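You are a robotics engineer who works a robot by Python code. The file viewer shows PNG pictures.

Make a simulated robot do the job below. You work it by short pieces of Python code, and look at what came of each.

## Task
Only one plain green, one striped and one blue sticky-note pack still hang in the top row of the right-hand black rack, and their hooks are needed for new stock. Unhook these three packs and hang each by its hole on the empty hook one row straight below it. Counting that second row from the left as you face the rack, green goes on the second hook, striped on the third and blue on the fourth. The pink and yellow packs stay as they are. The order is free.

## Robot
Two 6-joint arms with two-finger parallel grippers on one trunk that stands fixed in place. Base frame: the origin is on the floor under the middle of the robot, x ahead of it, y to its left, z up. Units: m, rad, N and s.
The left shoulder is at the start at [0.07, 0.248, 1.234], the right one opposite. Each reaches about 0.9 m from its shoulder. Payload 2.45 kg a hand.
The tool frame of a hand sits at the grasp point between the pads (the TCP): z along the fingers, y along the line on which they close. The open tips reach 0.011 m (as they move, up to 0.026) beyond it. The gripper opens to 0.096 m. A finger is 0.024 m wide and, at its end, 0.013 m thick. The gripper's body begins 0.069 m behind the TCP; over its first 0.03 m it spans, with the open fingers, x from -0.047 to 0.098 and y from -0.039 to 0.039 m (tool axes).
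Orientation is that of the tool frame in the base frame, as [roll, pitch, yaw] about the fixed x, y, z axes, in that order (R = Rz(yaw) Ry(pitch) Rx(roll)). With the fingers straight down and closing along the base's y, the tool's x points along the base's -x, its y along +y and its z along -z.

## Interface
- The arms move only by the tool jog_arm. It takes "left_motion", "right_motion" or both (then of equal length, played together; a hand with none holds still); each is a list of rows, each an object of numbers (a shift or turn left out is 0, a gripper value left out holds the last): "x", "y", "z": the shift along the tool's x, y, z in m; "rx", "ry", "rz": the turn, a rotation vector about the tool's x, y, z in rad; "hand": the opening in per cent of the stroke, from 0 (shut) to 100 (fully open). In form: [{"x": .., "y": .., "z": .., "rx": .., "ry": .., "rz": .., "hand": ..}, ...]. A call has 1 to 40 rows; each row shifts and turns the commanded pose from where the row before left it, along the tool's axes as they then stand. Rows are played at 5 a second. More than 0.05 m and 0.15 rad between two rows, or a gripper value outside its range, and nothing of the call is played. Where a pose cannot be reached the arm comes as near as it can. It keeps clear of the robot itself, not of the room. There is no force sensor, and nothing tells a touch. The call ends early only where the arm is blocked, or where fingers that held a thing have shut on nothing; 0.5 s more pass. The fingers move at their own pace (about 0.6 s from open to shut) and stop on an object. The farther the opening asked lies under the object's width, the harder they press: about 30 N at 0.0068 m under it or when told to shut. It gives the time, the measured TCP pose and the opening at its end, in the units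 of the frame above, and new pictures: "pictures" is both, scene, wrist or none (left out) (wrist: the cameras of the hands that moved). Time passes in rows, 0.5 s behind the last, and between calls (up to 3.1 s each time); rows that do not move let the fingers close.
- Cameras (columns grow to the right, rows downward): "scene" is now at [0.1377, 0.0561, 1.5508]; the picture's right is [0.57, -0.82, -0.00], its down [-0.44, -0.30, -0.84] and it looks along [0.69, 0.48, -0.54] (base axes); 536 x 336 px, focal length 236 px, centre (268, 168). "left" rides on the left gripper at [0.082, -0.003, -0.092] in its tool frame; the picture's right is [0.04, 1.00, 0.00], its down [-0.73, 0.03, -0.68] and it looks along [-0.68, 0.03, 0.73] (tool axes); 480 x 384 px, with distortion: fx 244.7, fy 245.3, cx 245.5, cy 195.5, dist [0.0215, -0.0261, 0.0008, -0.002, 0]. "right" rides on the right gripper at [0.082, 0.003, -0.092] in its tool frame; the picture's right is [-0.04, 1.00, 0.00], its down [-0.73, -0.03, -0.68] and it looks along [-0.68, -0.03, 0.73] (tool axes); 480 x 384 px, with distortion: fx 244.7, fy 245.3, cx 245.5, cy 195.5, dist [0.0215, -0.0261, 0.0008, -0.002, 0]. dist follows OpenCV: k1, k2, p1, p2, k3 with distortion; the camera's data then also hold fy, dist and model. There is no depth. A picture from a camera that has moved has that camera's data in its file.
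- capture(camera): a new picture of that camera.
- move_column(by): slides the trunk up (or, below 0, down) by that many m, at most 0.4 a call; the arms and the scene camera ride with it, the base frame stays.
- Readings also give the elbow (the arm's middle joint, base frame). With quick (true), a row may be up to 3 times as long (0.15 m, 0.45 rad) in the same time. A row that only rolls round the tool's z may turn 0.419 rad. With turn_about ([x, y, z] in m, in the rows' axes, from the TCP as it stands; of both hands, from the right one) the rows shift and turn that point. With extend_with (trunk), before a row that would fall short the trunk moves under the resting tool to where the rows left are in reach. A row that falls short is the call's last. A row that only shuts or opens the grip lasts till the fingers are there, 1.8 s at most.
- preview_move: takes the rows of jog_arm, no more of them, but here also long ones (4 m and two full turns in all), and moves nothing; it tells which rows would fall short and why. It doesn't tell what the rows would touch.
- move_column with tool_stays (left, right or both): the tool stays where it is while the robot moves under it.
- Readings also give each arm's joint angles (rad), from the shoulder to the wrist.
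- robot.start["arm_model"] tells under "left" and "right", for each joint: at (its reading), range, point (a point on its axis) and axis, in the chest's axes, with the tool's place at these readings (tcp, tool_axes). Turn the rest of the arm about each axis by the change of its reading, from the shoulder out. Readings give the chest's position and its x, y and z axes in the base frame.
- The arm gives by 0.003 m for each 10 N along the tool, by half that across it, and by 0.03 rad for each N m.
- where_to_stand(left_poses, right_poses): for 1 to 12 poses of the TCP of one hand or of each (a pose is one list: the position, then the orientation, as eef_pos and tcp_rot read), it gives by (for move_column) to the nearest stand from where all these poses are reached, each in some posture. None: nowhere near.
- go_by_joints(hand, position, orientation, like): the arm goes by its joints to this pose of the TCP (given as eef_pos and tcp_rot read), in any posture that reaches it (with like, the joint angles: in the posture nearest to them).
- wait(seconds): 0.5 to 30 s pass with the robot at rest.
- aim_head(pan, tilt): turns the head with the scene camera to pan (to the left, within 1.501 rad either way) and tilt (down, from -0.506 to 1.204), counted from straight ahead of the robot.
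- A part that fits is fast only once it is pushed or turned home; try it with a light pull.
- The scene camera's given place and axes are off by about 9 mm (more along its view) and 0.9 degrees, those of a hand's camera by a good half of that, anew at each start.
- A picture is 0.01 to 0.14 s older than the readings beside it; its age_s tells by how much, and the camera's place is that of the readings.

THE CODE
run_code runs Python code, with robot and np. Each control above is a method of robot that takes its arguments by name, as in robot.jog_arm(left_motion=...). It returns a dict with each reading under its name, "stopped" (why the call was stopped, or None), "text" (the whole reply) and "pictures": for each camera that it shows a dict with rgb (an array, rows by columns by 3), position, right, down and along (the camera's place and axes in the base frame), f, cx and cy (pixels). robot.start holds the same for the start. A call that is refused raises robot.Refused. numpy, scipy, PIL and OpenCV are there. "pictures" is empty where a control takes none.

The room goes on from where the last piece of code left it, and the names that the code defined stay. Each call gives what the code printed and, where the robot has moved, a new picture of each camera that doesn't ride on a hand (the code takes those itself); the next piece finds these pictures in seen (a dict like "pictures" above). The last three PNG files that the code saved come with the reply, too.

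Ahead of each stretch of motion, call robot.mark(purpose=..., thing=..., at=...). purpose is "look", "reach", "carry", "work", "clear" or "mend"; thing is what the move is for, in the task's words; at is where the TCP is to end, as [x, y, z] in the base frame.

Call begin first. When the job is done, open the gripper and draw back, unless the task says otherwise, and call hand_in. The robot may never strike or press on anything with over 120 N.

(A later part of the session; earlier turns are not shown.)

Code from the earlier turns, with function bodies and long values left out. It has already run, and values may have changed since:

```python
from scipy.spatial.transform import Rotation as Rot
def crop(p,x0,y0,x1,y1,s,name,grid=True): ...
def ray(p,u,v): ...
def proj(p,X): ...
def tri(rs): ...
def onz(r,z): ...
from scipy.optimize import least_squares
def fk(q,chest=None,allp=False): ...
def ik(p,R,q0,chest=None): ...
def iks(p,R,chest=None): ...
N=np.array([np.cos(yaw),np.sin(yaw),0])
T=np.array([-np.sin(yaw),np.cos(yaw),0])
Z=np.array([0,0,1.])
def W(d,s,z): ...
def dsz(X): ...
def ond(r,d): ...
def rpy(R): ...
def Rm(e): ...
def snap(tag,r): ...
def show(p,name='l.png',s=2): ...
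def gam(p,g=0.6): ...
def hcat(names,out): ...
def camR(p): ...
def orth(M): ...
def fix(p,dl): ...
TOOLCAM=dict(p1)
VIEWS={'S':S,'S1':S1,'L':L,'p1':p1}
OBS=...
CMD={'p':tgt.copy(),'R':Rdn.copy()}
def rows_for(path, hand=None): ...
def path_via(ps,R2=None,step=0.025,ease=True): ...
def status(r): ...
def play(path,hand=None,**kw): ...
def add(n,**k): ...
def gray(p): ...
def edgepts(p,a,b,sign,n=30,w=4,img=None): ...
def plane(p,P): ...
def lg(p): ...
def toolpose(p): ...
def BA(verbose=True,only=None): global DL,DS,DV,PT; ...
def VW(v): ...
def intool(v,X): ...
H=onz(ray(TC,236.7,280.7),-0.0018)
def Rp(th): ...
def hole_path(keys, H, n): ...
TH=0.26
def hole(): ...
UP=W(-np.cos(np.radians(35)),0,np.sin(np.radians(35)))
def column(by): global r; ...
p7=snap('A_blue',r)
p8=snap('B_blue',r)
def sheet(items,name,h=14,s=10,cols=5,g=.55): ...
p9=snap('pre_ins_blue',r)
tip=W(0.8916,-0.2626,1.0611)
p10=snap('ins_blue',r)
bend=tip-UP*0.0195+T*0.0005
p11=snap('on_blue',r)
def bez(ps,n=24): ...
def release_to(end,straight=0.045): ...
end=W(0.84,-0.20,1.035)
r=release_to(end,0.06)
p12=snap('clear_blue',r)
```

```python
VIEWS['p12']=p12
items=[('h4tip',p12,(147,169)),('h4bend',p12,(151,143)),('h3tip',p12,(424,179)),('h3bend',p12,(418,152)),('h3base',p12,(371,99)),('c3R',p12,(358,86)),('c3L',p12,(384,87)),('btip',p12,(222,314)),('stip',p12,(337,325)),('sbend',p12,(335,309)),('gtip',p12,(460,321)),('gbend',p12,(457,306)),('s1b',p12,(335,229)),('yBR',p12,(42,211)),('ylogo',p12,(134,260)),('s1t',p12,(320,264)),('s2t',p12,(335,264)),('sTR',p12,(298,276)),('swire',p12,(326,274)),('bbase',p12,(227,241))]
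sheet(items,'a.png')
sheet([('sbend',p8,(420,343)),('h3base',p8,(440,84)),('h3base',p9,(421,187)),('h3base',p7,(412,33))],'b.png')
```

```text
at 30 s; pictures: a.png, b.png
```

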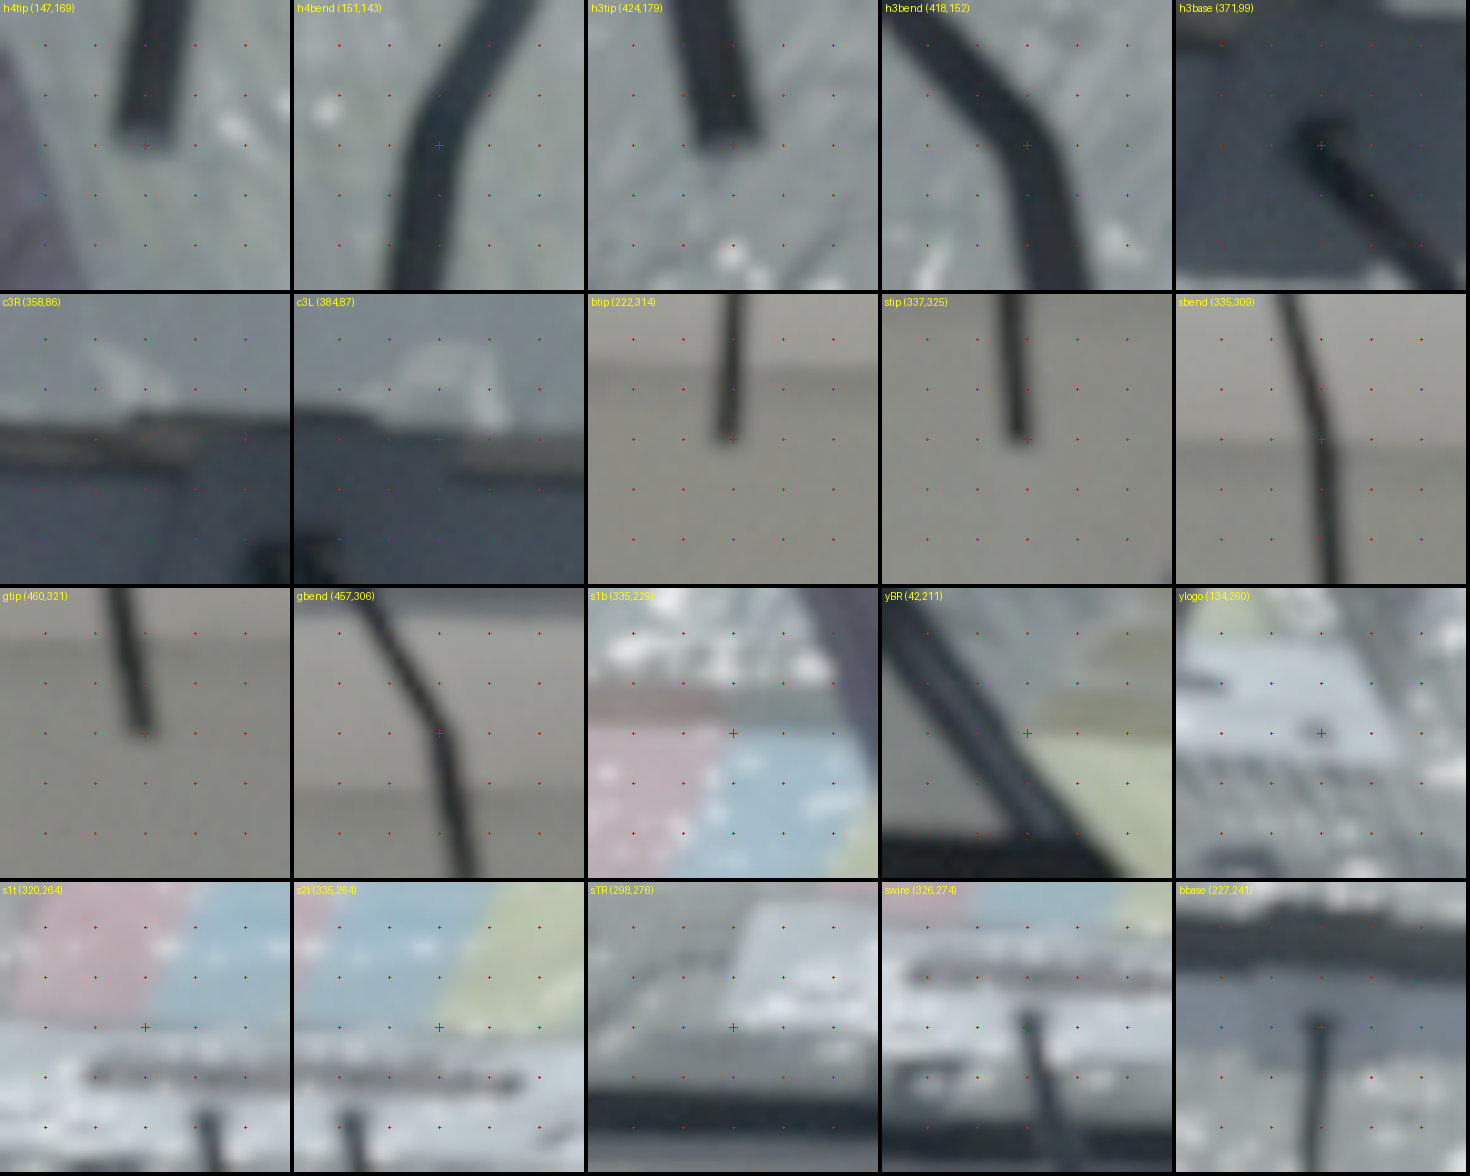

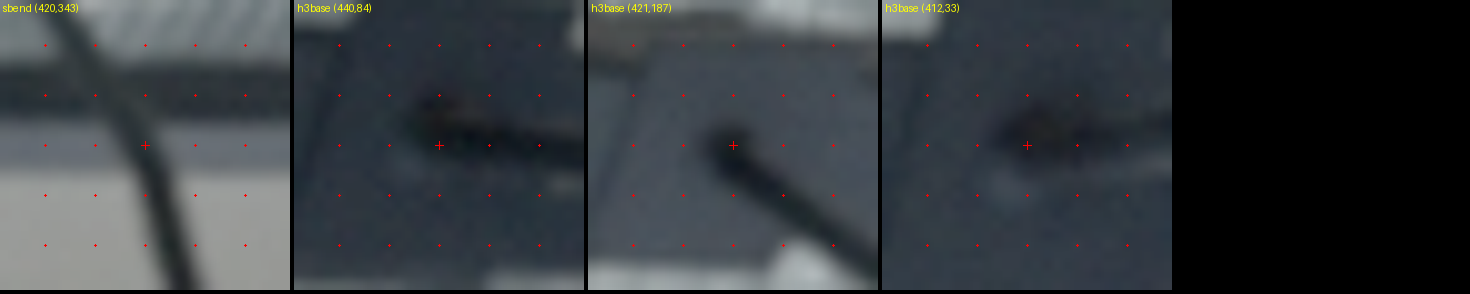

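```python
add('h4tip',p12=(146.8,168.9));add('h3tip',p12=(423.8,179.3));OBS['h3base']=dict(p12=(370.7,99.7),p8=(439.3,82.5),p9=(420.3,187.8),p7=(412.3,33.3))
add('c3R',p12=(363.6,86.7));add('c3L',p12=(386.6,87.5));add('btip',p12=(221.3,314.4));add('stip',p12=(336.3,325.4));add('sbend',p12=(335.2,308.3),p8=(419.8,343));add('gtip',p12=(459.9,321.5));add('gbend',p12=(457.3,306))
add('s1b',p12=(334.7,228.5));add('yBR',p12=(41.7,211));add('ylogo',p12=(133.6,259.9));add('s1t',p12=(319,263.6));add('s2t',p12=(334,264));add('sTR',p12=(296.3,275.9));add('swire',p12=(326.2,273.6))
for k in ('h5base','h5tip','btext','bpTL','shBL'): OBS.pop(k,None)
BA(only='hcsg')
print('btip',dsz(PT['btip']))
def ons(r,s):
    o,v=r;return o+v*(s-o@T)/(v@T)
print('h3bend',dsz(ons(ray(VW('p12'),418,151.8),PT['h3tip']@T)),'h4bend',dsz(ons(ray(VW('p12'),150.8,142),PT['h4tip']@T)))
print('gtip',dsz(onz(ray(VW('p12'),459.9,321.5),1.2975)))
```

```text
DL [ 0.0019 -0.0034  0.0152 -0.0031 -0.0057 -0.0063] [0.0004 0.0008 0.0007 0.0032 0.0029 0.0023]
DS [-0.0013 -0.0047 -0.0093  0.0156  0.0041 -0.0051] [0.0066 0.0075 0.0039 0.0084 0.0072 0.0044]
[ 0.0108  0.0096 -0.0326] cost 67.25587383213107 finger res [-0.7 -0.1 -1.2 -1.3  1.   1.1  0.6  1.   1.4 -0.3  0.6 -0.8 -0.7 -1.3
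 -1.1  0.7]
{'L': array([ 0.0003,  0.0003, -0.0001, -0.0036,  0.0011, -0.0001]), 'p1': array([-0.    , -0.    ,  0.0002, -0.    ,  0.0003,  0.0019]), 'p2': array([-0.0014,  0.0004, -0.0007, -0.0003,  0.0011,  0.0006]), 'p3': array([-0.0002, -0.0012, -0.0005, -0.0002,  0.0009, -0.001 ]), 'p5': array([ 0.0004, -0.0005,  0.0004,  0.0002, -0.0002,  0.0012]), 'p6': array([ 0.0004,  0.0006, -0.0007,  0.0009, -0.002 , -0.    ]), 'p7': array([-0.0002,  0.001 ,  0.001 , -0.0009,  0.0005,  0.0001]), 'p8': array([ 0.0008, -0.0001, -0.0004, -0.0005,  0.0009,  0.0001]), 'p9': array([-0.0003, -0.0001, -0.0003,  0.0004, -0.0014, -0.0003]), 'p12': array([ 0.0002, -0.0001,  0.0004,  0.0008, -0.001 , -0.0004])}
h3base [ 1.0012 -0.077   1.0486] {'p12': [-0.1, -0.0], 'p8': [0.2, 0.2], 'p9': [-0.3, -0.1], 'p7': [0.2, -0.1]}
h3tip [ 0.8906 -0.0777  1.0582] {'S': [0.1, 0.1], 'L': [-0.1, 0.5], 'p12': [0.2, 0.0]}
h4tip [ 0.8923 -0.2626  1.0603] {'p7': [-0.0, 0.1], 'p8': [-0.1, -0.2], 'p12': [0.2, 0.2]}
sBL [ 0.9432 -0.0315  1.1763] {'S': [0.4, -0.1], 'p1': [0.2, -0.0], 'p7': [0.1, 0.1], 'p8': [-0.3, -0.1], 'p9': [0.1, -0.0]}
sBR [ 0.9456 -0.1098  1.1776] {'S': [0.1, -0.1], 'L': [0.3, -0.5], 'p1': [-0.3, -0.0]}
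slogo [ 0.9491 -0.039   1.286 ] {'S': [0.1, -0.4], 'p1': [0.1, -0.2], 'p2': [0.1, 0.1], 'p5': [0.1, 0.2], 'p6': [-0.2, -0.2]}
sTL [ 0.9494 -0.0269  1.2941] {'S': [-0.2, 0.0], 'p1': [-0.0, 0.0], 'p2': [0.2, 0.2], 'p6': [-0.3, -0.2]}
sTR [ 0.9508 -0.1115  1.2953] {'S': [-0.4, 0.1], 'p1': [-0.2, -0.0], 'p12': [0.1, 0.1]}
gTR [0.9545 0.0643 1.2989] {'S1': [-0.1, 0.1], 'p1': [-0.0, 0.0]}
sovL [ 0.9508 -0.0463  1.2729] {'p1': [0.4, -0.1], 'p2': [-0.4, 0.0], 'p5': [0.1, 0.2], 'p6': [0.0, -0.2]}
s1b [ 0.9454 -0.0891  1.177 ] {'p1': [-0.0, 0.4], 'p2': [0.1, -0.2], 'p6': [0.1, -0.2], 'p5': [-0.3, 0.1], 'p12': [0.1, 0.2]}
s1t [ 0.9462 -0.0881  1.253 ] {'p1': [-0.3, -0.4], 'p2': [-0.2, -0.1], 'p5': [0.1, -0.0], 'p6': [0.1, 0.3], 'p12': [0.4, 0.2]}
s2t [ 0.9463 -0.0682  1.2529] {'p1': [0.0, -0.4], 'p2': [-0.0, -0.4], 'p6': [0.1, 0.6], 'p12': [-0.2, 0.2]}
s3t [ 0.9444 -0.0508  1.2519] {'p1': [-0.2, -0.3], 'p2': [0.4, -0.0], 'p6': [-0.2, 0.3]}
swire [ 0.9507 -0.0703  1.2846] {'p1': [0.2, 0.3], 'p2': [-0.2, 0.1], 'p6': [0.5, -0.1], 'p12': [-0.7, -0.4]}
stip [ 0.8823 -0.0695  1.2951] {'p6': [0.3, 0.2], 'p7': [0.1, -0.1], 'p8': [-0.3, -0.4], 'p12': [-0.3, 0.2]}
sbend [ 0.9014 -0.0674  1.2873] {'p6': [-0.5, -0.2], 'p8': [0.3, 0.5], 'p12': [0.4, -0.1]}
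c3R [ 1.0018 -0.0882  1.0367] {'p7': [-0.3, 0.1], 'p8': [0.0, 0.1], 'p9': [0.5, 0.3], 'p12': [-0.1, -0.4]}
c3L [ 1.0015 -0.0664  1.0367] {'p7': [0.3, -0.0], 'p8': [0.0, 0.1], 'p9': [-0.1, -0.2], 'p12': [-0.2, -0.0]}
c4R [ 1.0022 -0.2729  1.0377] {'p7': [-0.1, 0.1], 'p8': [0.1, -0.1]}
c4L [ 1.0018 -0.252   1.0375] {'p7': [-0.0, 0.0], 'p8': [0.0, -0.0]}
stext [ 0.9425 -0.0476  1.192 ] {'p1': [-0.1, 0.1], 'p7': [-0.1, 0.1], 'p8': [0.3, -0.2]}
s2b [ 0.9449 -0.07    1.1767] {'p1': [0.2, 0.5], 'p6': [0.1, -0.2], 'p7': [-0.2, -0.1], 'p8': [0.0, -0.0], 'p9': [-0.0, -0.1]}
s3b [ 0.944  -0.0511  1.1765] {'p1': [0.2, -0.1], 'p7': [0.0, 0.1], 'p8': [-0.1, 0.0], 'p9': [-0.1, 0.0]}
h4base [ 1.0104 -0.2626  1.0493] {'p7': [0.0, -0.0], 'p8': [-0.1, 0.0]}
btip [ 0.8912 -0.2191  1.2917]
h3bend [ 0.9087 -0.0777  1.0483] h4bend [ 0.9088 -0.2626  1.0497]
gtip [0.891  0.1059 1.2975]
at 30 s; pictures: none, as the robot has not moved
```

```python
g=W(0.9495,-0.069,1.2115)
robot.mark(purpose='reach',thing='striped sticky-note pack',at=g.tolist())
pth=path_via(bez([W(0.84,-0.069,1.2115),W(0.905,-0.069,1.2115)])+[g],step=0.035)
print(robot.preview_move(left_motion=rows_for(pth))['text'][:300])
r=play(pth)
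p13=snap('at_striped',r);show(p13,'l.png');crop(gam(p13),130,220,360,360,6,'a.png')
```

```text
every row is in reach
t 32.9 stopped None tcp [ 0.9472 -0.0686  1.21  ] cmd [ 0.9495 -0.069   1.2115] roterr [-0.0006  0.0006 -0.0027] gap 0.0959 chest [0.0048, 0.002, 1.1373] q [2.457, 0.545, 0.0, 1.475, 0.494, 0.908, -0.764]
at 33 s; pictures: scene, l.png, a.png
```

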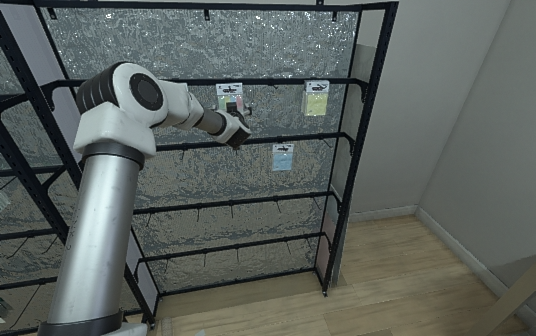

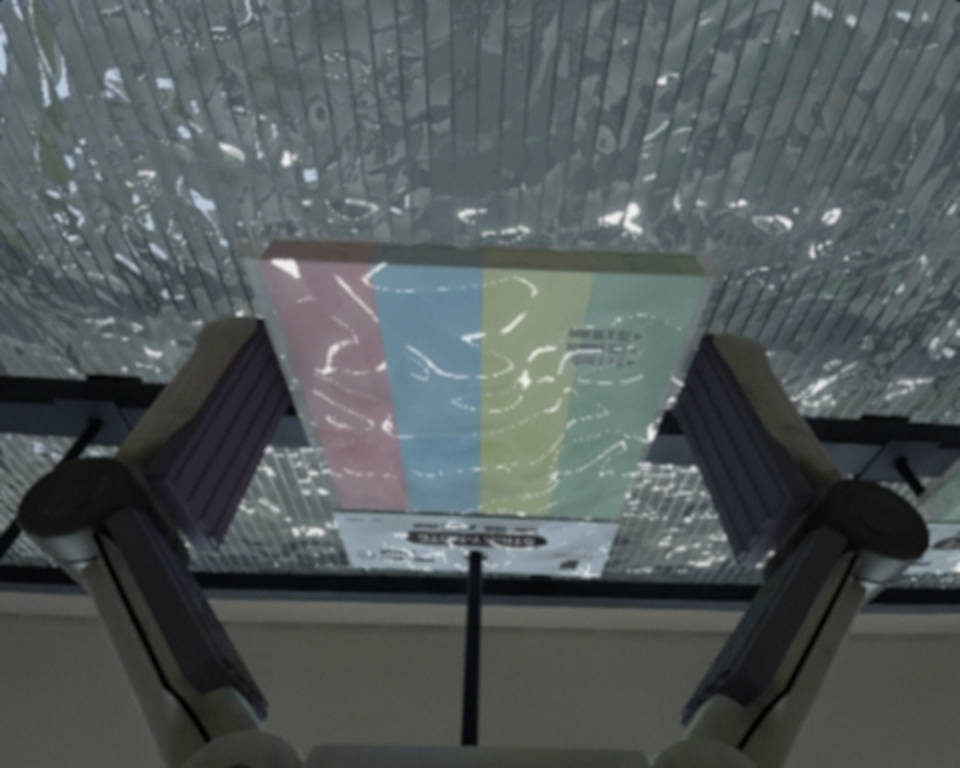

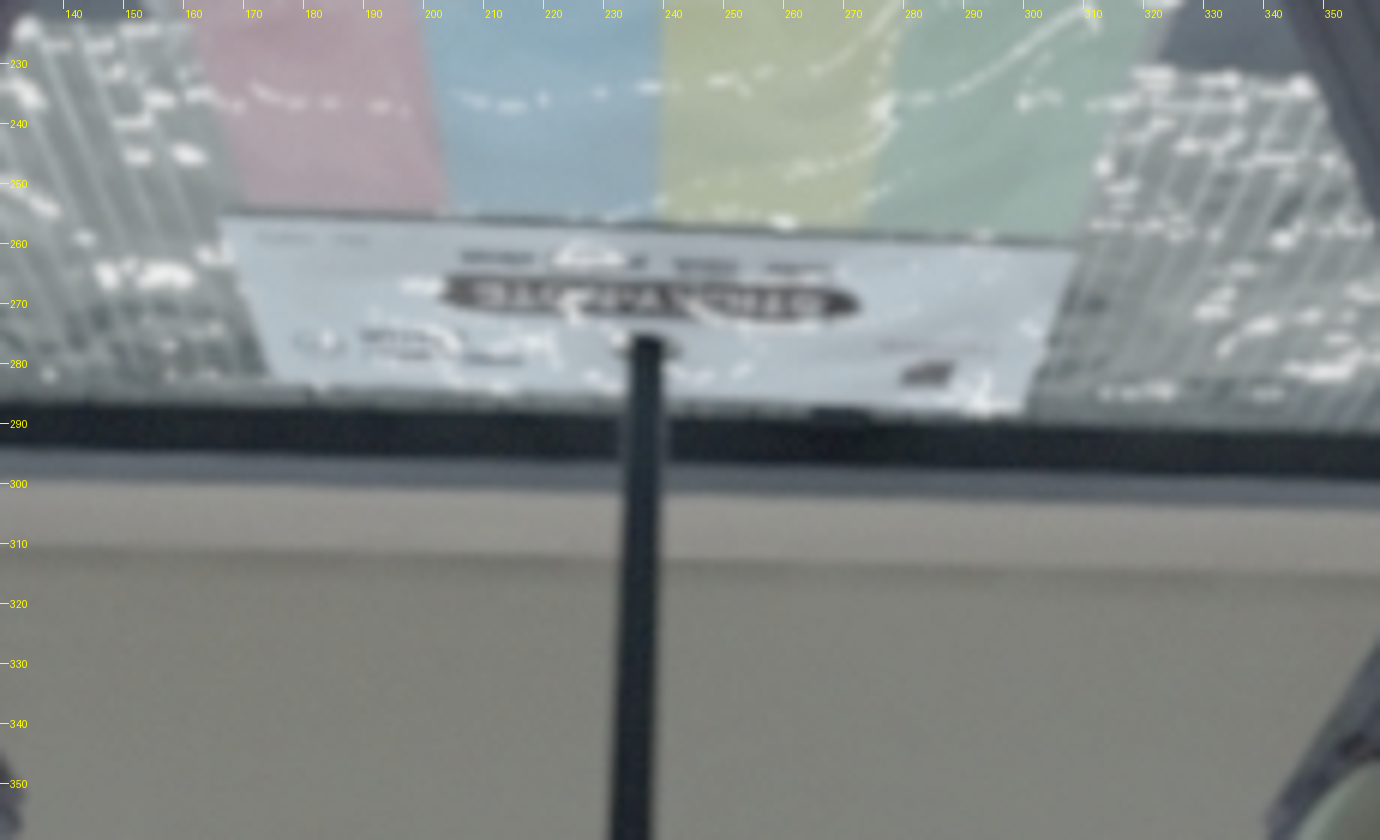

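```python
VIEWS['p13']=p13
add('slogo',p13=(284.3,281.6));add('sTL',p13=(300,288.5));add('sovL',p13=(273,270.4));add('sTR',p13=(175,283))
pth=path_via([g+N*0.0015]);pth=pth+[pth[-1]]*2
r=play(pth,hand=82)
p14=snap('grip_striped',r);show(p14,'l.png');crop(gam(p14),155,240,325,320,8,'a.png')
sheet([('s1b',p13,(186,131)),('s2b',p13,(241,134)),('s3b',p13,(297,136)),('sBL',p13,(353,138)),('sBR',p13,(131,129))],'b.png')
```

```text
t 33.7 stopped None tcp [ 0.9495 -0.0697  1.2113] cmd [ 0.951  -0.069   1.2115] roterr [-0.0016  0.0002 -0.0018] gap 0.0836 chest [0.0046, 0.0019, 1.1373] q [2.452, 0.543, 0.0, 1.463, 0.497, 0.901, -0.764]
at 34 s; pictures: scene, l.png, a.png, b.png
```

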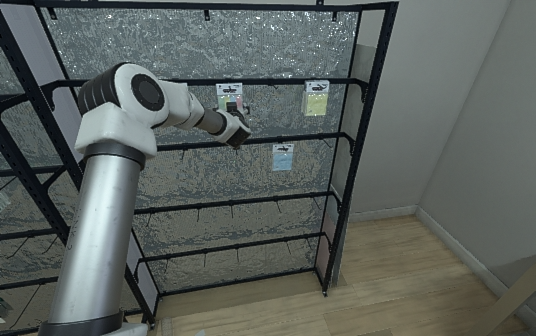

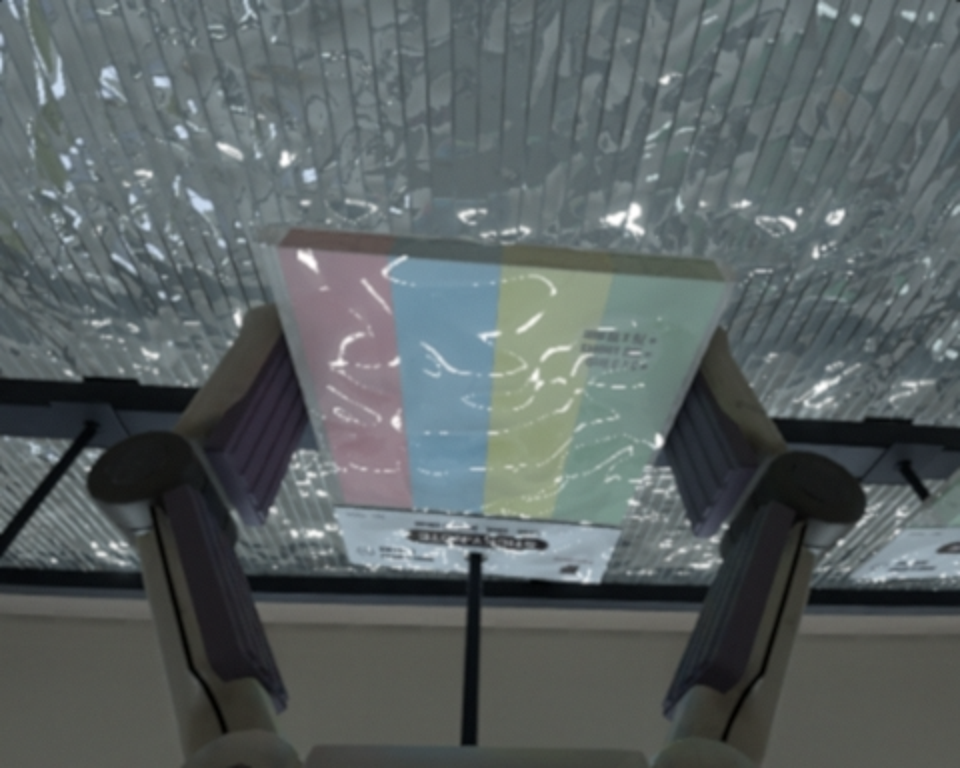

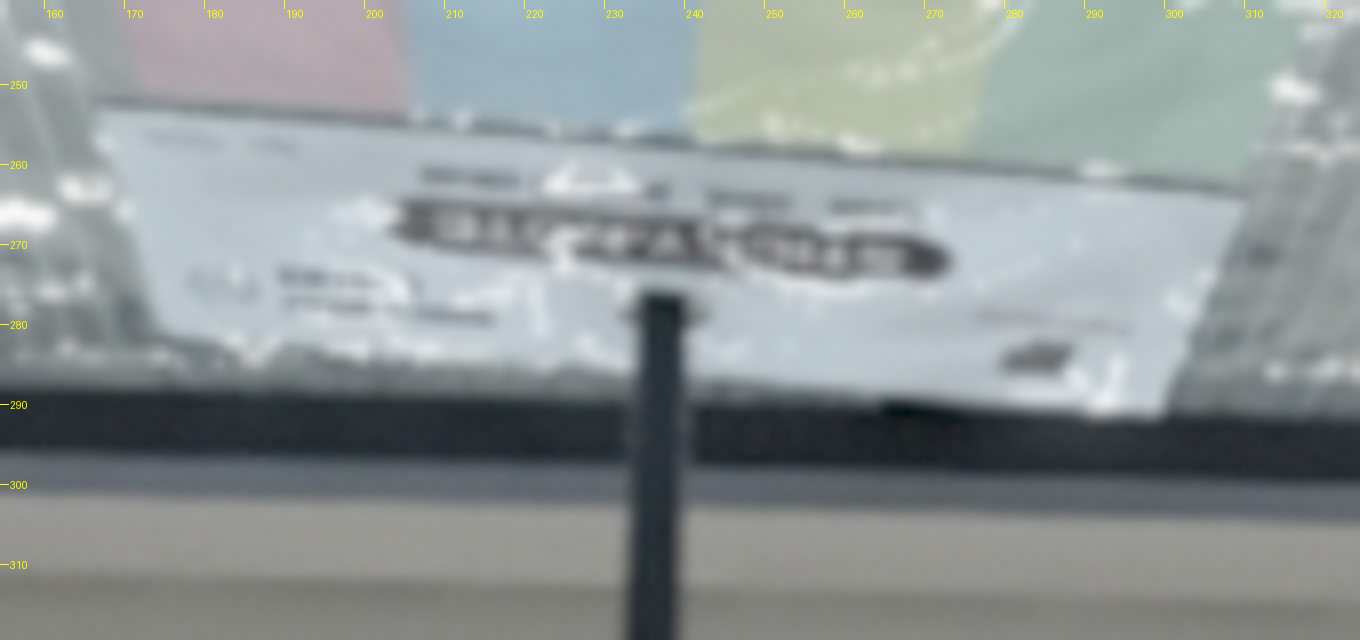

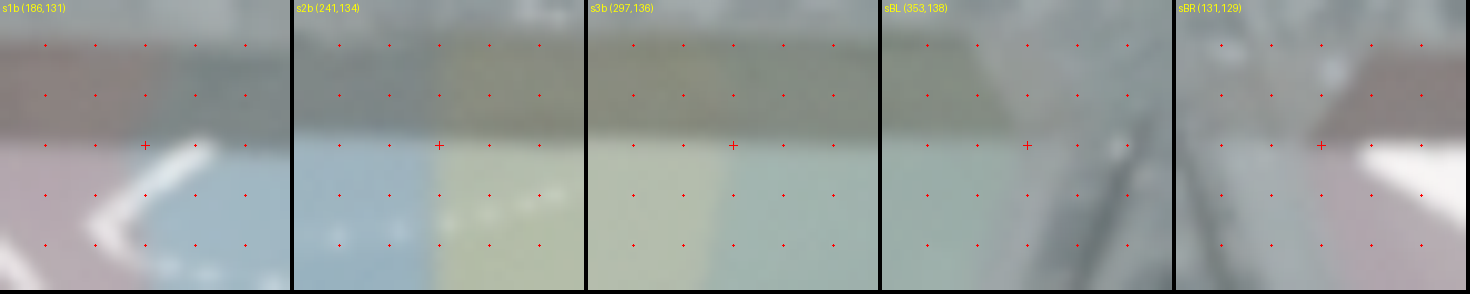

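```python
add('s1b',p13=(184.3,130.9));add('s2b',p13=(240.3,133.3));add('s3b',p13=(296.6,135.4));add('sBL',p13=(352.5,137.3));add('sBR',p13=(129,128.3))
BA(only='s')
for n in ['sBL','sBR','sTL','sTR','swire','stip','sbend']: print(n,intool('p13',PT[n]))
sheet([('s1b',p14,(194,128)),('s2b',p14,(250,132)),('s3b',p14,(307,137)),('sBL',p14,(364,141)),('sBR',p14,(139,123))],'b.png')
```

```text
DL [ 0.0019 -0.0033  0.015  -0.0026 -0.0057 -0.0053] [0.0003 0.0008 0.0007 0.003  0.0026 0.0022]
DS [-0.0017 -0.0044 -0.0092  0.0161  0.0043 -0.0045] [0.0066 0.0075 0.0038 0.0084 0.0072 0.0043]
[ 0.0108  0.0094 -0.0328] cost 76.61318981747964 finger res [-0.7  0.1 -1.1 -1.2  1.   1.3  0.7  1.2  1.3 -0.5  0.5 -0.9 -0.7 -1.4
 -1.1  0.6]
{'L': array([ 0.0003,  0.0003, -0.0003, -0.003 ,  0.0018,  0.0009]), 'p1': array([-0.0001, -0.0001,  0.0003, -0.0008,  0.0002,  0.0014]), 'p2': array([-0.0016,  0.0005, -0.0006, -0.0006,  0.0015,  0.0006]), 'p3': array([-0.0002, -0.0012, -0.0004, -0.    ,  0.0008, -0.0012]), 'p5': array([ 0.0003, -0.0005,  0.0004,  0.0001,  0.0004,  0.001 ]), 'p6': array([ 0.0002,  0.0006, -0.0006,  0.0005, -0.0015, -0.0004]), 'p7': array([-0.0003,  0.0011,  0.0011, -0.0012,  0.0004, -0.0002]), 'p8': array([ 0.0008,  0.    , -0.0003, -0.0008,  0.0008, -0.0001]), 'p9': array([-0.0002,  0.    , -0.0002,  0.    , -0.0012,  0.0001]), 'p12': array([ 0.0001,  0.0001,  0.0006,  0.0006, -0.0011, -0.0004]), 'p13': array([ 0.0004, -0.0006, -0.001 ,  0.0024, -0.0019,  0.0014])}
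sBL [ 0.9421 -0.0327  1.1758] {'S': [0.7, 0.2], 'p1': [-0.0, -0.5], 'p7': [-0.1, -0.1], 'p8': [-0.3, -0.2], 'p9': [-0.0, 0.1], 'p13': [0.2, 0.3]}
sBR [ 0.9469 -0.1091  1.1781] {'S': [-0.1, -0.4], 'L': [0.7, -0.3], 'p1': [-0.1, -0.0], 'p13': [-0.1, -0.0]}
slogo [ 0.9491 -0.0387  1.2864] {'S': [0.0, -0.4], 'p1': [0.3, -0.1], 'p2': [0.1, -0.1], 'p5': [-0.1, 0.1], 'p6': [-0.2, -0.1], 'p13': [-0.0, 0.1]}
sTL [ 0.9489 -0.027   1.2943] {'S': [-0.2, 0.1], 'p1': [0.1, 0.2], 'p2': [0.3, 0.3], 'p6': [-0.1, -0.0], 'p13': [-0.3, -0.3]}
sTR [ 0.9508 -0.112   1.2951] {'S': [-0.2, 0.2], 'p1': [-0.4, -0.3], 'p12': [-0.1, -0.2], 'p13': [0.2, 0.3]}
sovL [ 0.9489 -0.0479  1.2721] {'p1': [0.1, -0.1], 'p2': [-0.4, 0.3], 'p5': [0.3, 0.4], 'p6': [0.0, -0.4], 'p13': [-0.0, -0.2]}
s1b [ 0.9447 -0.0894  1.1771] {'p1': [-0.0, 0.5], 'p2': [0.1, -0.2], 'p6': [0.1, -0.2], 'p5': [-0.3, 0.0], 'p12': [0.1, 0.4], 'p13': [0.0, -0.1]}
s1t [ 0.9456 -0.0883  1.253 ] {'p1': [-0.3, -0.4], 'p2': [-0.2, -0.1], 'p5': [0.1, -0.1], 'p6': [0.1, 0.3], 'p12': [0.5, 0.3]}
s2t [ 0.9457 -0.0685  1.2529] {'p1': [0.0, -0.3], 'p2': [-0.0, -0.4], 'p6': [0.1, 0.5], 'p12': [-0.2, 0.3]}
s3t [ 0.9438 -0.0512  1.2518] {'p1': [-0.2, -0.2], 'p2': [0.3, -0.0], 'p6': [-0.2, 0.3]}
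swire [ 0.9502 -0.0705  1.2846] {'p1': [0.2, 0.3], 'p2': [-0.2, 0.0], 'p6': [0.4, -0.1], 'p12': [-0.7, -0.3]}
stip [ 0.882  -0.0698  1.2951] {'p6': [0.2, 0.2], 'p7': [0.1, -0.1], 'p8': [-0.3, -0.4], 'p12': [-0.3, 0.2]}
sbend [ 0.901  -0.0676  1.2873] {'p6': [-0.5, -0.3], 'p8': [0.4, 0.6], 'p12': [0.4, -0.1]}
stext [ 0.942  -0.0479  1.192 ] {'p1': [-0.1, 0.1], 'p7': [-0.1, 0.1], 'p8': [0.3, -0.2]}
s2b [ 0.9442 -0.0703  1.1768] {'p1': [0.1, 0.7], 'p6': [0.0, -0.2], 'p7': [-0.3, 0.1], 'p8': [0.0, 0.1], 'p9': [0.0, 0.1], 'p13': [0.0, -0.2]}
s3b [ 0.9437 -0.0512  1.1766] {'p1': [0.2, -0.0], 'p7': [0.0, 0.1], 'p8': [-0.1, -0.0], 'p9': [-0.1, -0.1], 'p13': [-0.1, 0.0]}
sBL [ 0.034   0.0361 -0.0053]
sBR [ 0.0316 -0.0403 -0.0006]
sTL [-0.0845  0.0418  0.0012]
sTR [-0.0854 -0.0432  0.003 ]
swire [-0.0748 -0.0018  0.0025]
stip [-0.0852 -0.0009 -0.0657]
sbend [-0.0775  0.0012 -0.0466]
at 34 s; pictures: b.png
```

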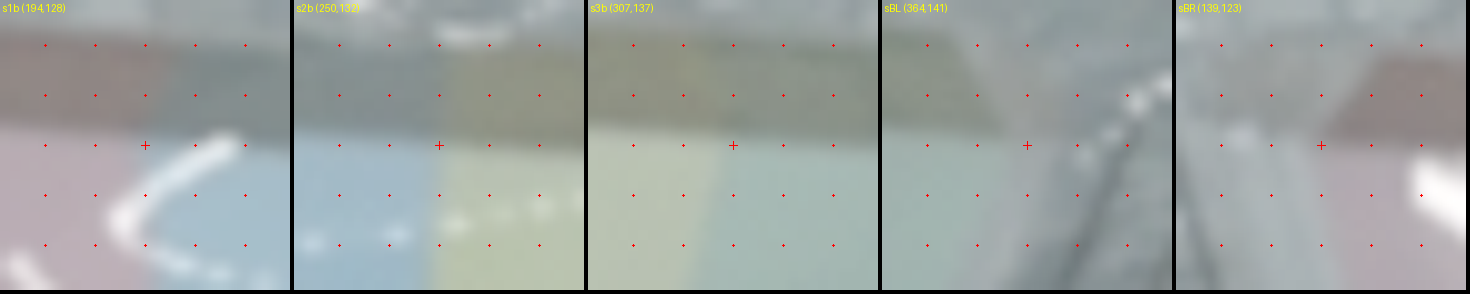

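```python
TC=fix(TOOLCAM,DL)
def refit(X,uv0,uv1,H0):
    # rigid motion of tool-frame points X whose pixels went from uv0 to uv1
    X=np.array(X);tg=proj(TC,X)+np.array(uv1)-np.array(uv0)
    f=lambda x:(proj(TC,Rot.from_rotvec(x[3:]).apply(X)+x[:3])-tg).ravel()
    s=least_squares(f,np.zeros(6),x_scale=.01);print('motion',s.x,'res',np.abs(s.fun).max())
    return Rot.from_rotvec(s.x[3:]).apply(H0)+s.x[:3]
ns=['s1b','s2b','s3b','sBL','sBR','slogo','sTL','sovL','sTR']
Xs=[intool('p13',PT[n]) for n in ns]
H13=onz(ray(TC,237.4,277.6),0.0019);print(H13)
H=refit(Xs,[OBS[n]['p13'] for n in ns],[(192.8,127.2),(249.6,131.6),(306.1,136.3),(362.3,140.3),(137.5,122.5),(284.5,284.4),(300,292),(273.8,272.2),(174.5,281)],H13);print(H,proj(TC,H),dsz(hole()))
t_,R_=toolpose(p14);print(dsz(t_+R_@H),dsz(p14['tcp']+p14['R']@H))
```

```text
[-0.0737 -0.001   0.0019]
motion [ 0.0008  0.0022 -0.0005 -0.0292 -0.0061  0.0287] res 0.2678206403126353
[-0.0728 -0.0009  0.001 ] [[237.5615 278.2105]] [ 0.952  -0.0699  1.2843]
[ 0.9509 -0.0697  1.2837] [ 0.9506 -0.0705  1.2841]
at 34 s; pictures: none, as the robot has not moved
```

```python
H=np.array([-0.0725,-0.0009,0.0008])
h0=hole()
robot.mark(purpose='carry',thing='striped sticky-note pack',at=W(0.945,-0.077,0.975).tolist())
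b=h0+W(-0.051,0.0006,0.002)
pth=hole_path([(h0+W(-0.003,0.0,0.0018),0.02),(b+N*0.004,TH),(b,TH),(b+UP*0.024,TH),(b+UP*0.024+W(-0.016,0,0.003),TH),(W(0.858,-0.070,1.288),TH),(W(0.860,-0.075,1.18),TH),(W(0.862,-0.0765,1.161),TH)],H,[1,6,1,5,2,1,4,1])
print(robot.preview_move(left_motion=rows_for(pth))['text'][:300])
r=play(pth)
p15=snap('B_striped',r);show(p15,'l.png');crop(gam(p15,.45),195,45,295,120,12,'a.png');crop(gam(p15),155,240,325,320,8,'b.png')
```

```text
every row is in reach
t 38.4 stopped None tcp [ 0.8399 -0.0747  1.0933] cmd [ 0.8426 -0.0756  1.0911] roterr [ 0.0026 -0.0012  0.0048] gap 0.0836 chest [0.0048, 0.0018, 1.1373] q [2.494, 0.515, 0.0, 1.888, 0.602, 1.044, -0.658]
at 38 s; pictures: scene, l.png, a.png, b.png
```

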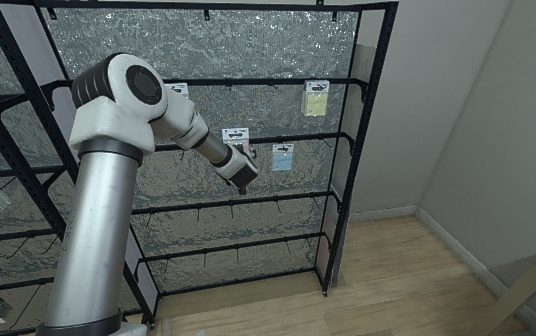

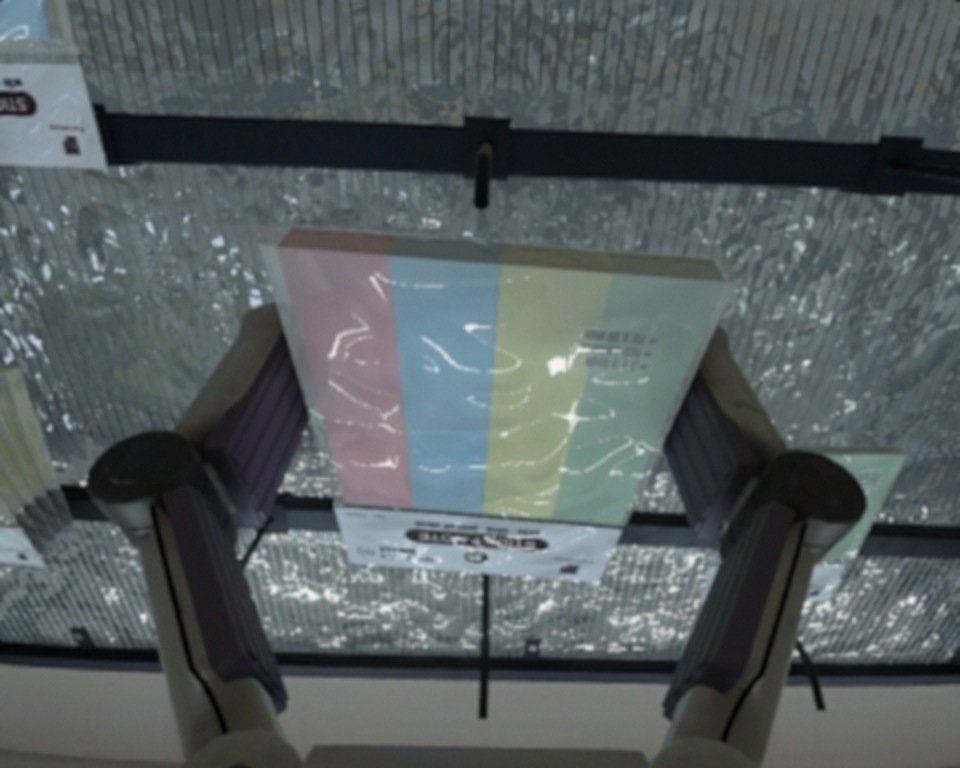

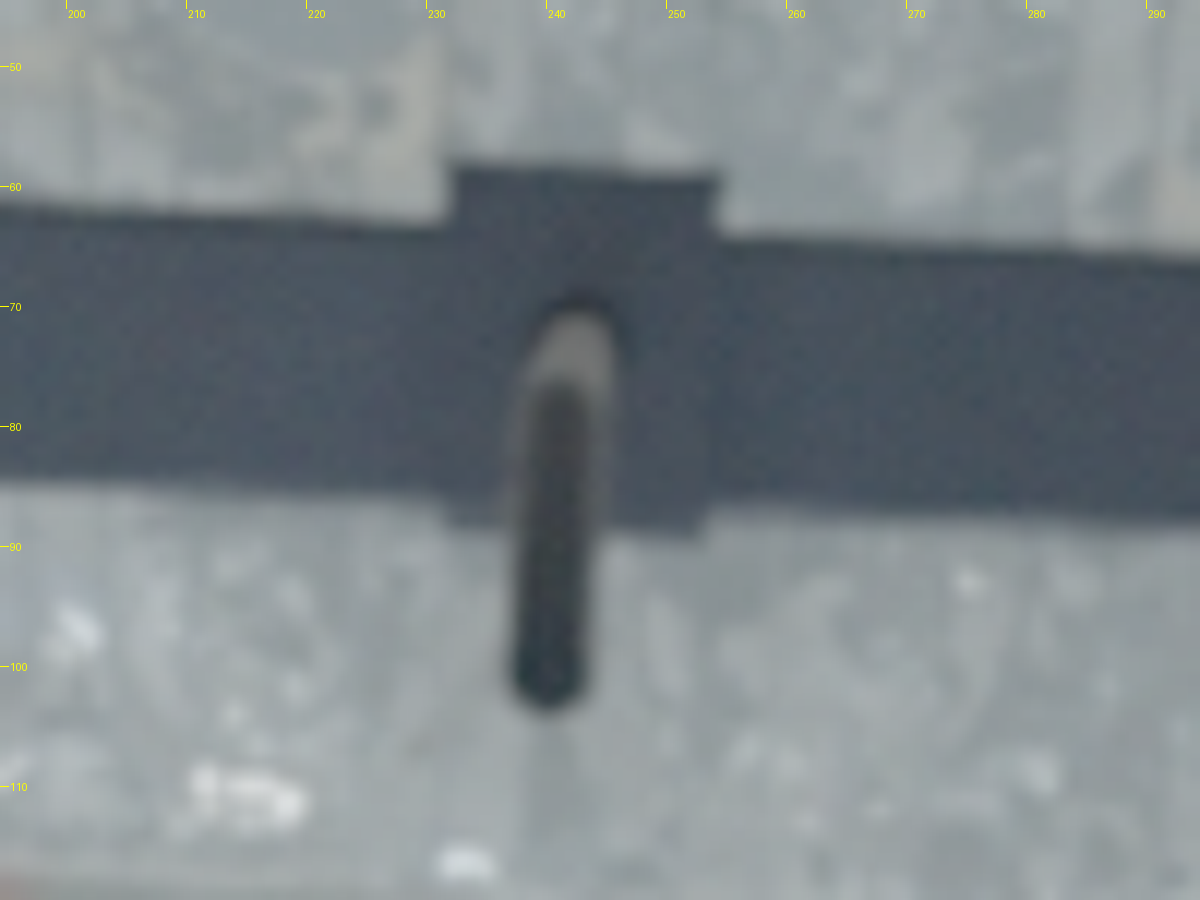

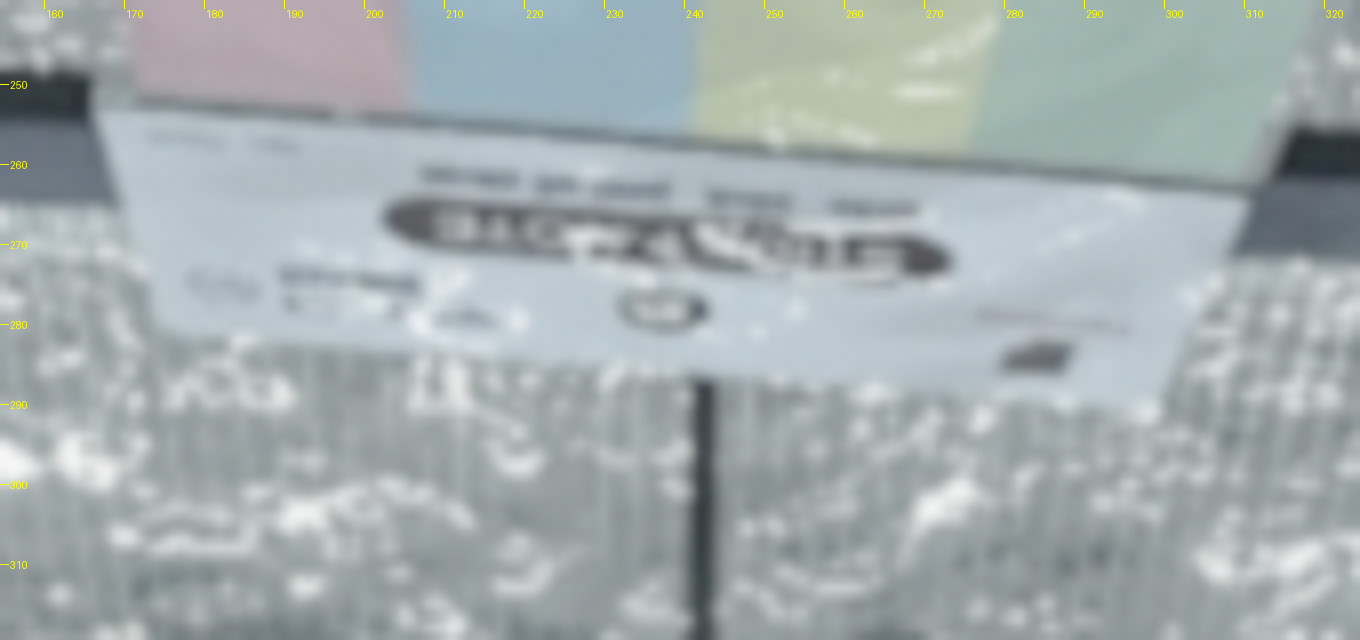

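```python
VIEWS['p15']=p15
sheet([('stip',p15,(241,358)),('gtip',p15,(410,354)),('gbend',p15,(405,334)),('ylogo',p15,(11,279)),('Blogo',p15,(35,73)),('Blogo',p12,(205,120)),('BTL',p15,(53,84)),('BTL',p12,(218,130)),('c2R',p15,(440,68)),('c2L',p15,(461,69)),('gBL',p15,(452,226)),('h2base',p15,(448,82)),('gTR',p12,(440,285)),('gBR',p12,(458,232)),('ylogo',p9,(165,353))],'a.png')
```

```text
at 38 s; pictures: a.png
```

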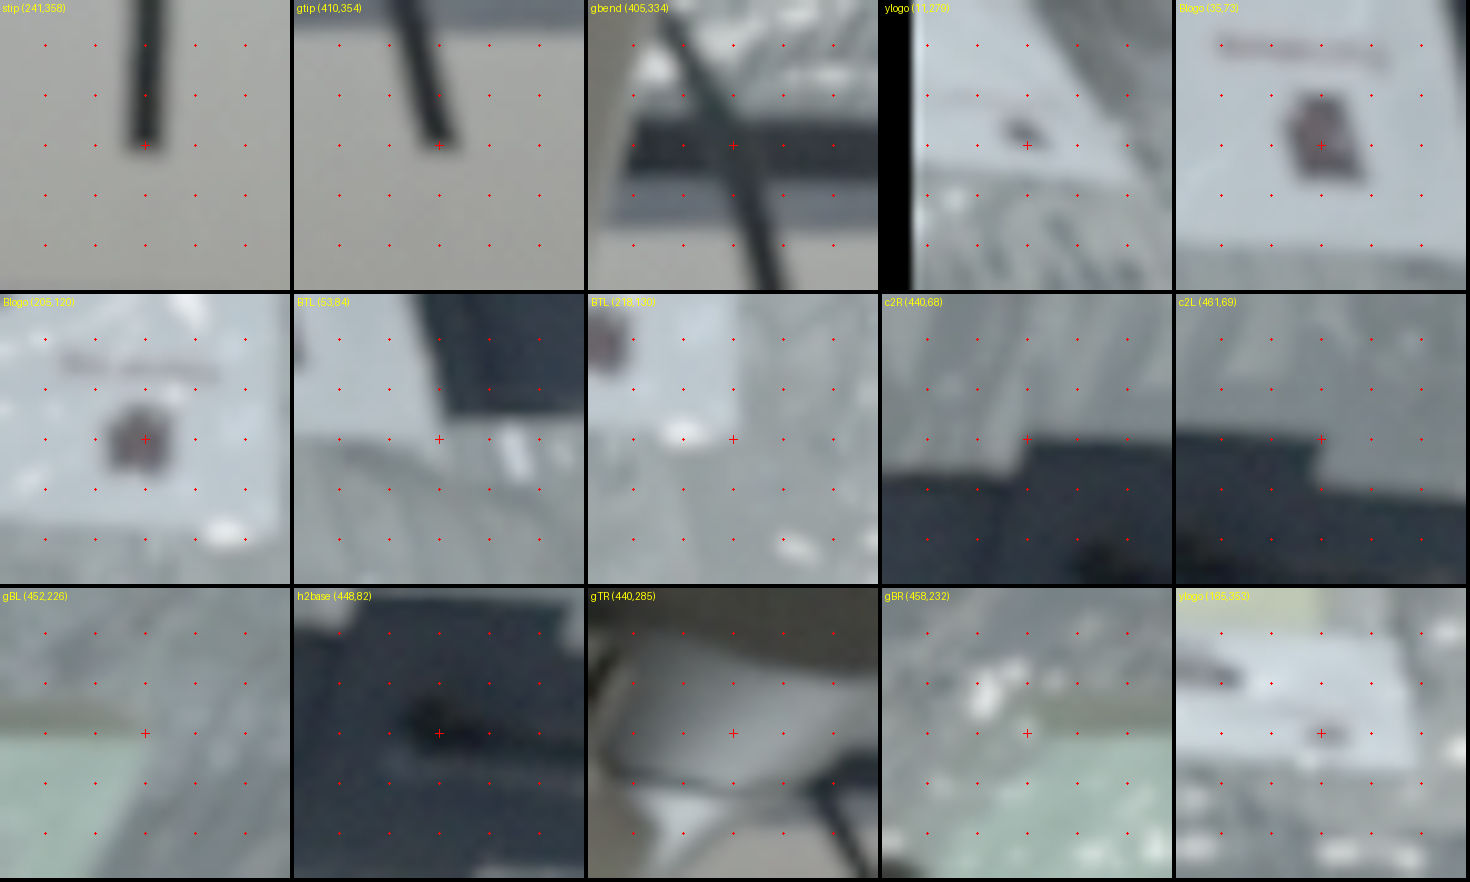

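```python
add('stip',p15=(240.8,358.4));add('gtip',p15=(410.2,354.3));add('gbend',p15=(405.2,333.5));add('ylogo',p15=(10.8,277.8),p9=(165.6,353.1));add('Blogo',p15=(35.1,72.4),p12=(204.3,120.3));add('BTL',p15=(54.2,84.7),p12=(218.7,129.8))
add('c2R',p15=(440,67.5));add('c2L',p15=(461.6,68.8));add('gBL',p15=(452.4,226.7),S1=(172.8,145.8));add('h2base',p15=(447.3,82))
add('h3tip',p15=(240.1,101.1));add('c3R',p15=(232,58.1));add('c3L',p15=(254.7,59));add('h3base',p15=(242.7,72.3))
BA(only='hcgB')
t_,R_=toolpose(fix(p15,DV['p15']));print('hole',dsz(t_+R_@H),'tcp',dsz(p15['tcp']+p15['R']@H),'cmd',dsz(hole()),'tip-hole',dsz(PT['h3tip']-(t_+R_@H)))
t8,R8=toolpose(fix(p8,DV['p8']));print('blue ref: tip-hole',dsz(PT['h4tip']-(t8+R8@np.array([-0.0703,-0.0012,-0.0018]))),'used',dsz(W(0.8916,-0.2626,1.0611)-W(0.864,-0.259,1.162)))
```

```text
DL [ 0.0018 -0.0033  0.015  -0.0026 -0.0054 -0.0049] [0.0003 0.0008 0.0007 0.003  0.0024 0.0021]
DS [-0.004  -0.0041 -0.0079  0.0168  0.0066 -0.0032] [0.0061 0.0074 0.0034 0.0084 0.0067 0.004 ]
[ 0.0108  0.0095 -0.0328] cost 80.94775151678911 finger res [-0.7  0.1 -1.2 -1.2  1.   1.4  0.7  1.2  1.2 -0.5  0.5 -0.9 -0.6 -1.5
 -1.1  0.6]
{'L': array([ 0.0003,  0.0003, -0.0003, -0.0029,  0.0018,  0.0011]), 'p1': array([-0.0001, -0.0001,  0.0003, -0.0007, -0.    ,  0.0016]), 'p2': array([-0.0016,  0.0004, -0.0006, -0.0006,  0.0013,  0.0008]), 'p3': array([-0.0002, -0.0012, -0.0003, -0.    ,  0.0008, -0.0012]), 'p5': array([ 0.0003, -0.0005,  0.0004,  0.0001,  0.0004,  0.0011]), 'p6': array([ 0.0002,  0.0006, -0.0006,  0.0005, -0.0016, -0.0003]), 'p7': array([-0.0003,  0.0011,  0.001 , -0.0008,  0.0005, -0.    ]), 'p8': array([ 0.0008,  0.    , -0.0003, -0.0004,  0.0009,  0.    ]), 'p9': array([-0.0002,  0.    , -0.0002,  0.0001, -0.0012,  0.0001]),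 'p12': array([ 0.    ,  0.0003,  0.0006,  0.0013, -0.0009,  0.0002]), 'p13': array([ 0.0005, -0.0006, -0.001 ,  0.0024, -0.002 ,  0.0016]), 'p15': array([ 0.0001, -0.0002,  0.0001, -0.002 ,  0.0005, -0.0014])}
h3base [ 1.0002 -0.0772  1.0486] {'p12': [-0.2, -0.2], 'p8': [0.2, 0.1], 'p9': [-0.3, -0.2], 'p7': [0.2, -0.3], 'p15': [-0.0, 0.6]}
h3tip [ 0.8908 -0.0771  1.0595] {'S': [-0.0, 0.0], 'L': [-0.0, 0.6], 'p12': [-0.1, 0.3], 'p15': [0.2, -0.3]}
h4tip [ 0.8919 -0.2624  1.0604] {'p7': [-0.1, 0.0], 'p8': [-0.1, -0.2], 'p12': [0.2, 0.1]}
gTR [0.9542 0.0641 1.2992] {'S1': [-0.1, 0.1], 'p1': [-0.1, 0.0]}
c3R [ 1.0017 -0.0877  1.037 ] {'p7': [-0.2, 0.3], 'p8': [0.0, 0.1], 'p9': [0.5, 0.1], 'p12': [0.1, -0.7], 'p15': [-0.3, -0.0]}
c3L [ 1.0006 -0.0666  1.0369] {'p7': [0.3, -0.1], 'p8': [0.0, 0.1], 'p9': [-0.1, -0.1], 'p12': [-0.4, -0.0], 'p15': [0.1, -0.0]}
c4R [ 1.0018 -0.2727  1.0377] {'p7': [-0.1, 0.1], 'p8': [0.1, -0.1]}
c4L [ 1.0013 -0.2518  1.0376] {'p7': [-0.0, 0.0], 'p8': [0.0, -0.0]}
h4base [ 1.01   -0.2624  1.0493] {'p7': [0.1, -0.0], 'p8': [-0.1, 0.0]}
gtip [0.8909 0.1066 1.2993] {'p12': [0.0, -0.0], 'p15': [-0.0, 0.0]}
gbend [0.9089 0.1086 1.2917] {'p12': [-0.1, 0.1], 'p15': [0.1, -0.1]}
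Blogo [ 0.9488 -0.2316  1.0522] {'p15': [-0.0, 0.1], 'p12': [0.0, -0.1]}
BTL [ 0.9497 -0.2204  1.0605] {'p15': [-0.0, 0.0], 'p12': [0.0, -0.1]}
gBL [0.9531 0.1453 1.1808] {'p15': [0.0, -0.0], 'S1': [0.1, -0.2]}
hole [ 0.8589 -0.0754  1.1629] tcp [ 0.8592 -0.0759  1.1632] cmd [ 0.862  -0.0765  1.161 ] tip-hole [ 0.0318 -0.0017 -0.1035]
blue ref: tip-hole [ 0.0294 -0.0032 -0.1012] used [ 0.0276 -0.0036 -0.1009]
at 38 s; pictures: none, as the robot has not moved
```

```python
tip=PT['h3tip']+W(0.001,-0.0005,-0.0003)
r=play(hole_path([(W(0.866,-0.0775,1.10),TH),(tip+UP*0.026,TH),(tip+UP*0.008,TH)],H,[3,2,3]))
p16=snap('pre_ins_striped',r);show(p16,'l.png')
VIEWS['p16']=p16
EST=dict(c2R=ond(ray(VW('p15'),440,67.5),1.001),c2L=ond(ray(VW('p15'),461.6,68.8),1.001),h2base=ond(ray(VW('p15'),447.3,82),1.0005))
print({k:dsz(v) for k,v in EST.items()})
items=[(n,p16,proj(fix(p16,DL),PT[n] if n in PT else EST[n])[0]) for n in ['c2R','c2L','h2base','gBL','Blogo','BTL','c4L','yBL','ylogo','ytext']]
sheet(items,'a.png')
t_,R_=toolpose(p16);print(dsz(t_+R_@H),dsz(p16['tcp']+p16['R']@H),dsz(hole()))
```

```text
t 40.5 stopped None tcp [ 0.8651 -0.0759  0.9939] cmd [ 0.8658 -0.0767  0.9939] roterr [0.0035 0.0008 0.0054] gap 0.0836 chest [0.0051, 0.0018, 1.1373] q [2.222, 0.506, 0.0, 1.759, 0.482, 1.07, -0.464]
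{'c2R': array([1.001 , 0.1067, 1.0362]), 'c2L': array([1.001 , 0.1282, 1.0359]), 'h2base': array([1.0005, 0.1184, 1.048 ])}
[ 0.8858 -0.0771  1.0639] [ 0.8845 -0.0772  1.0637] [ 0.8852 -0.0776  1.0637]
at 41 s; pictures: scene, l.png, a.png
```

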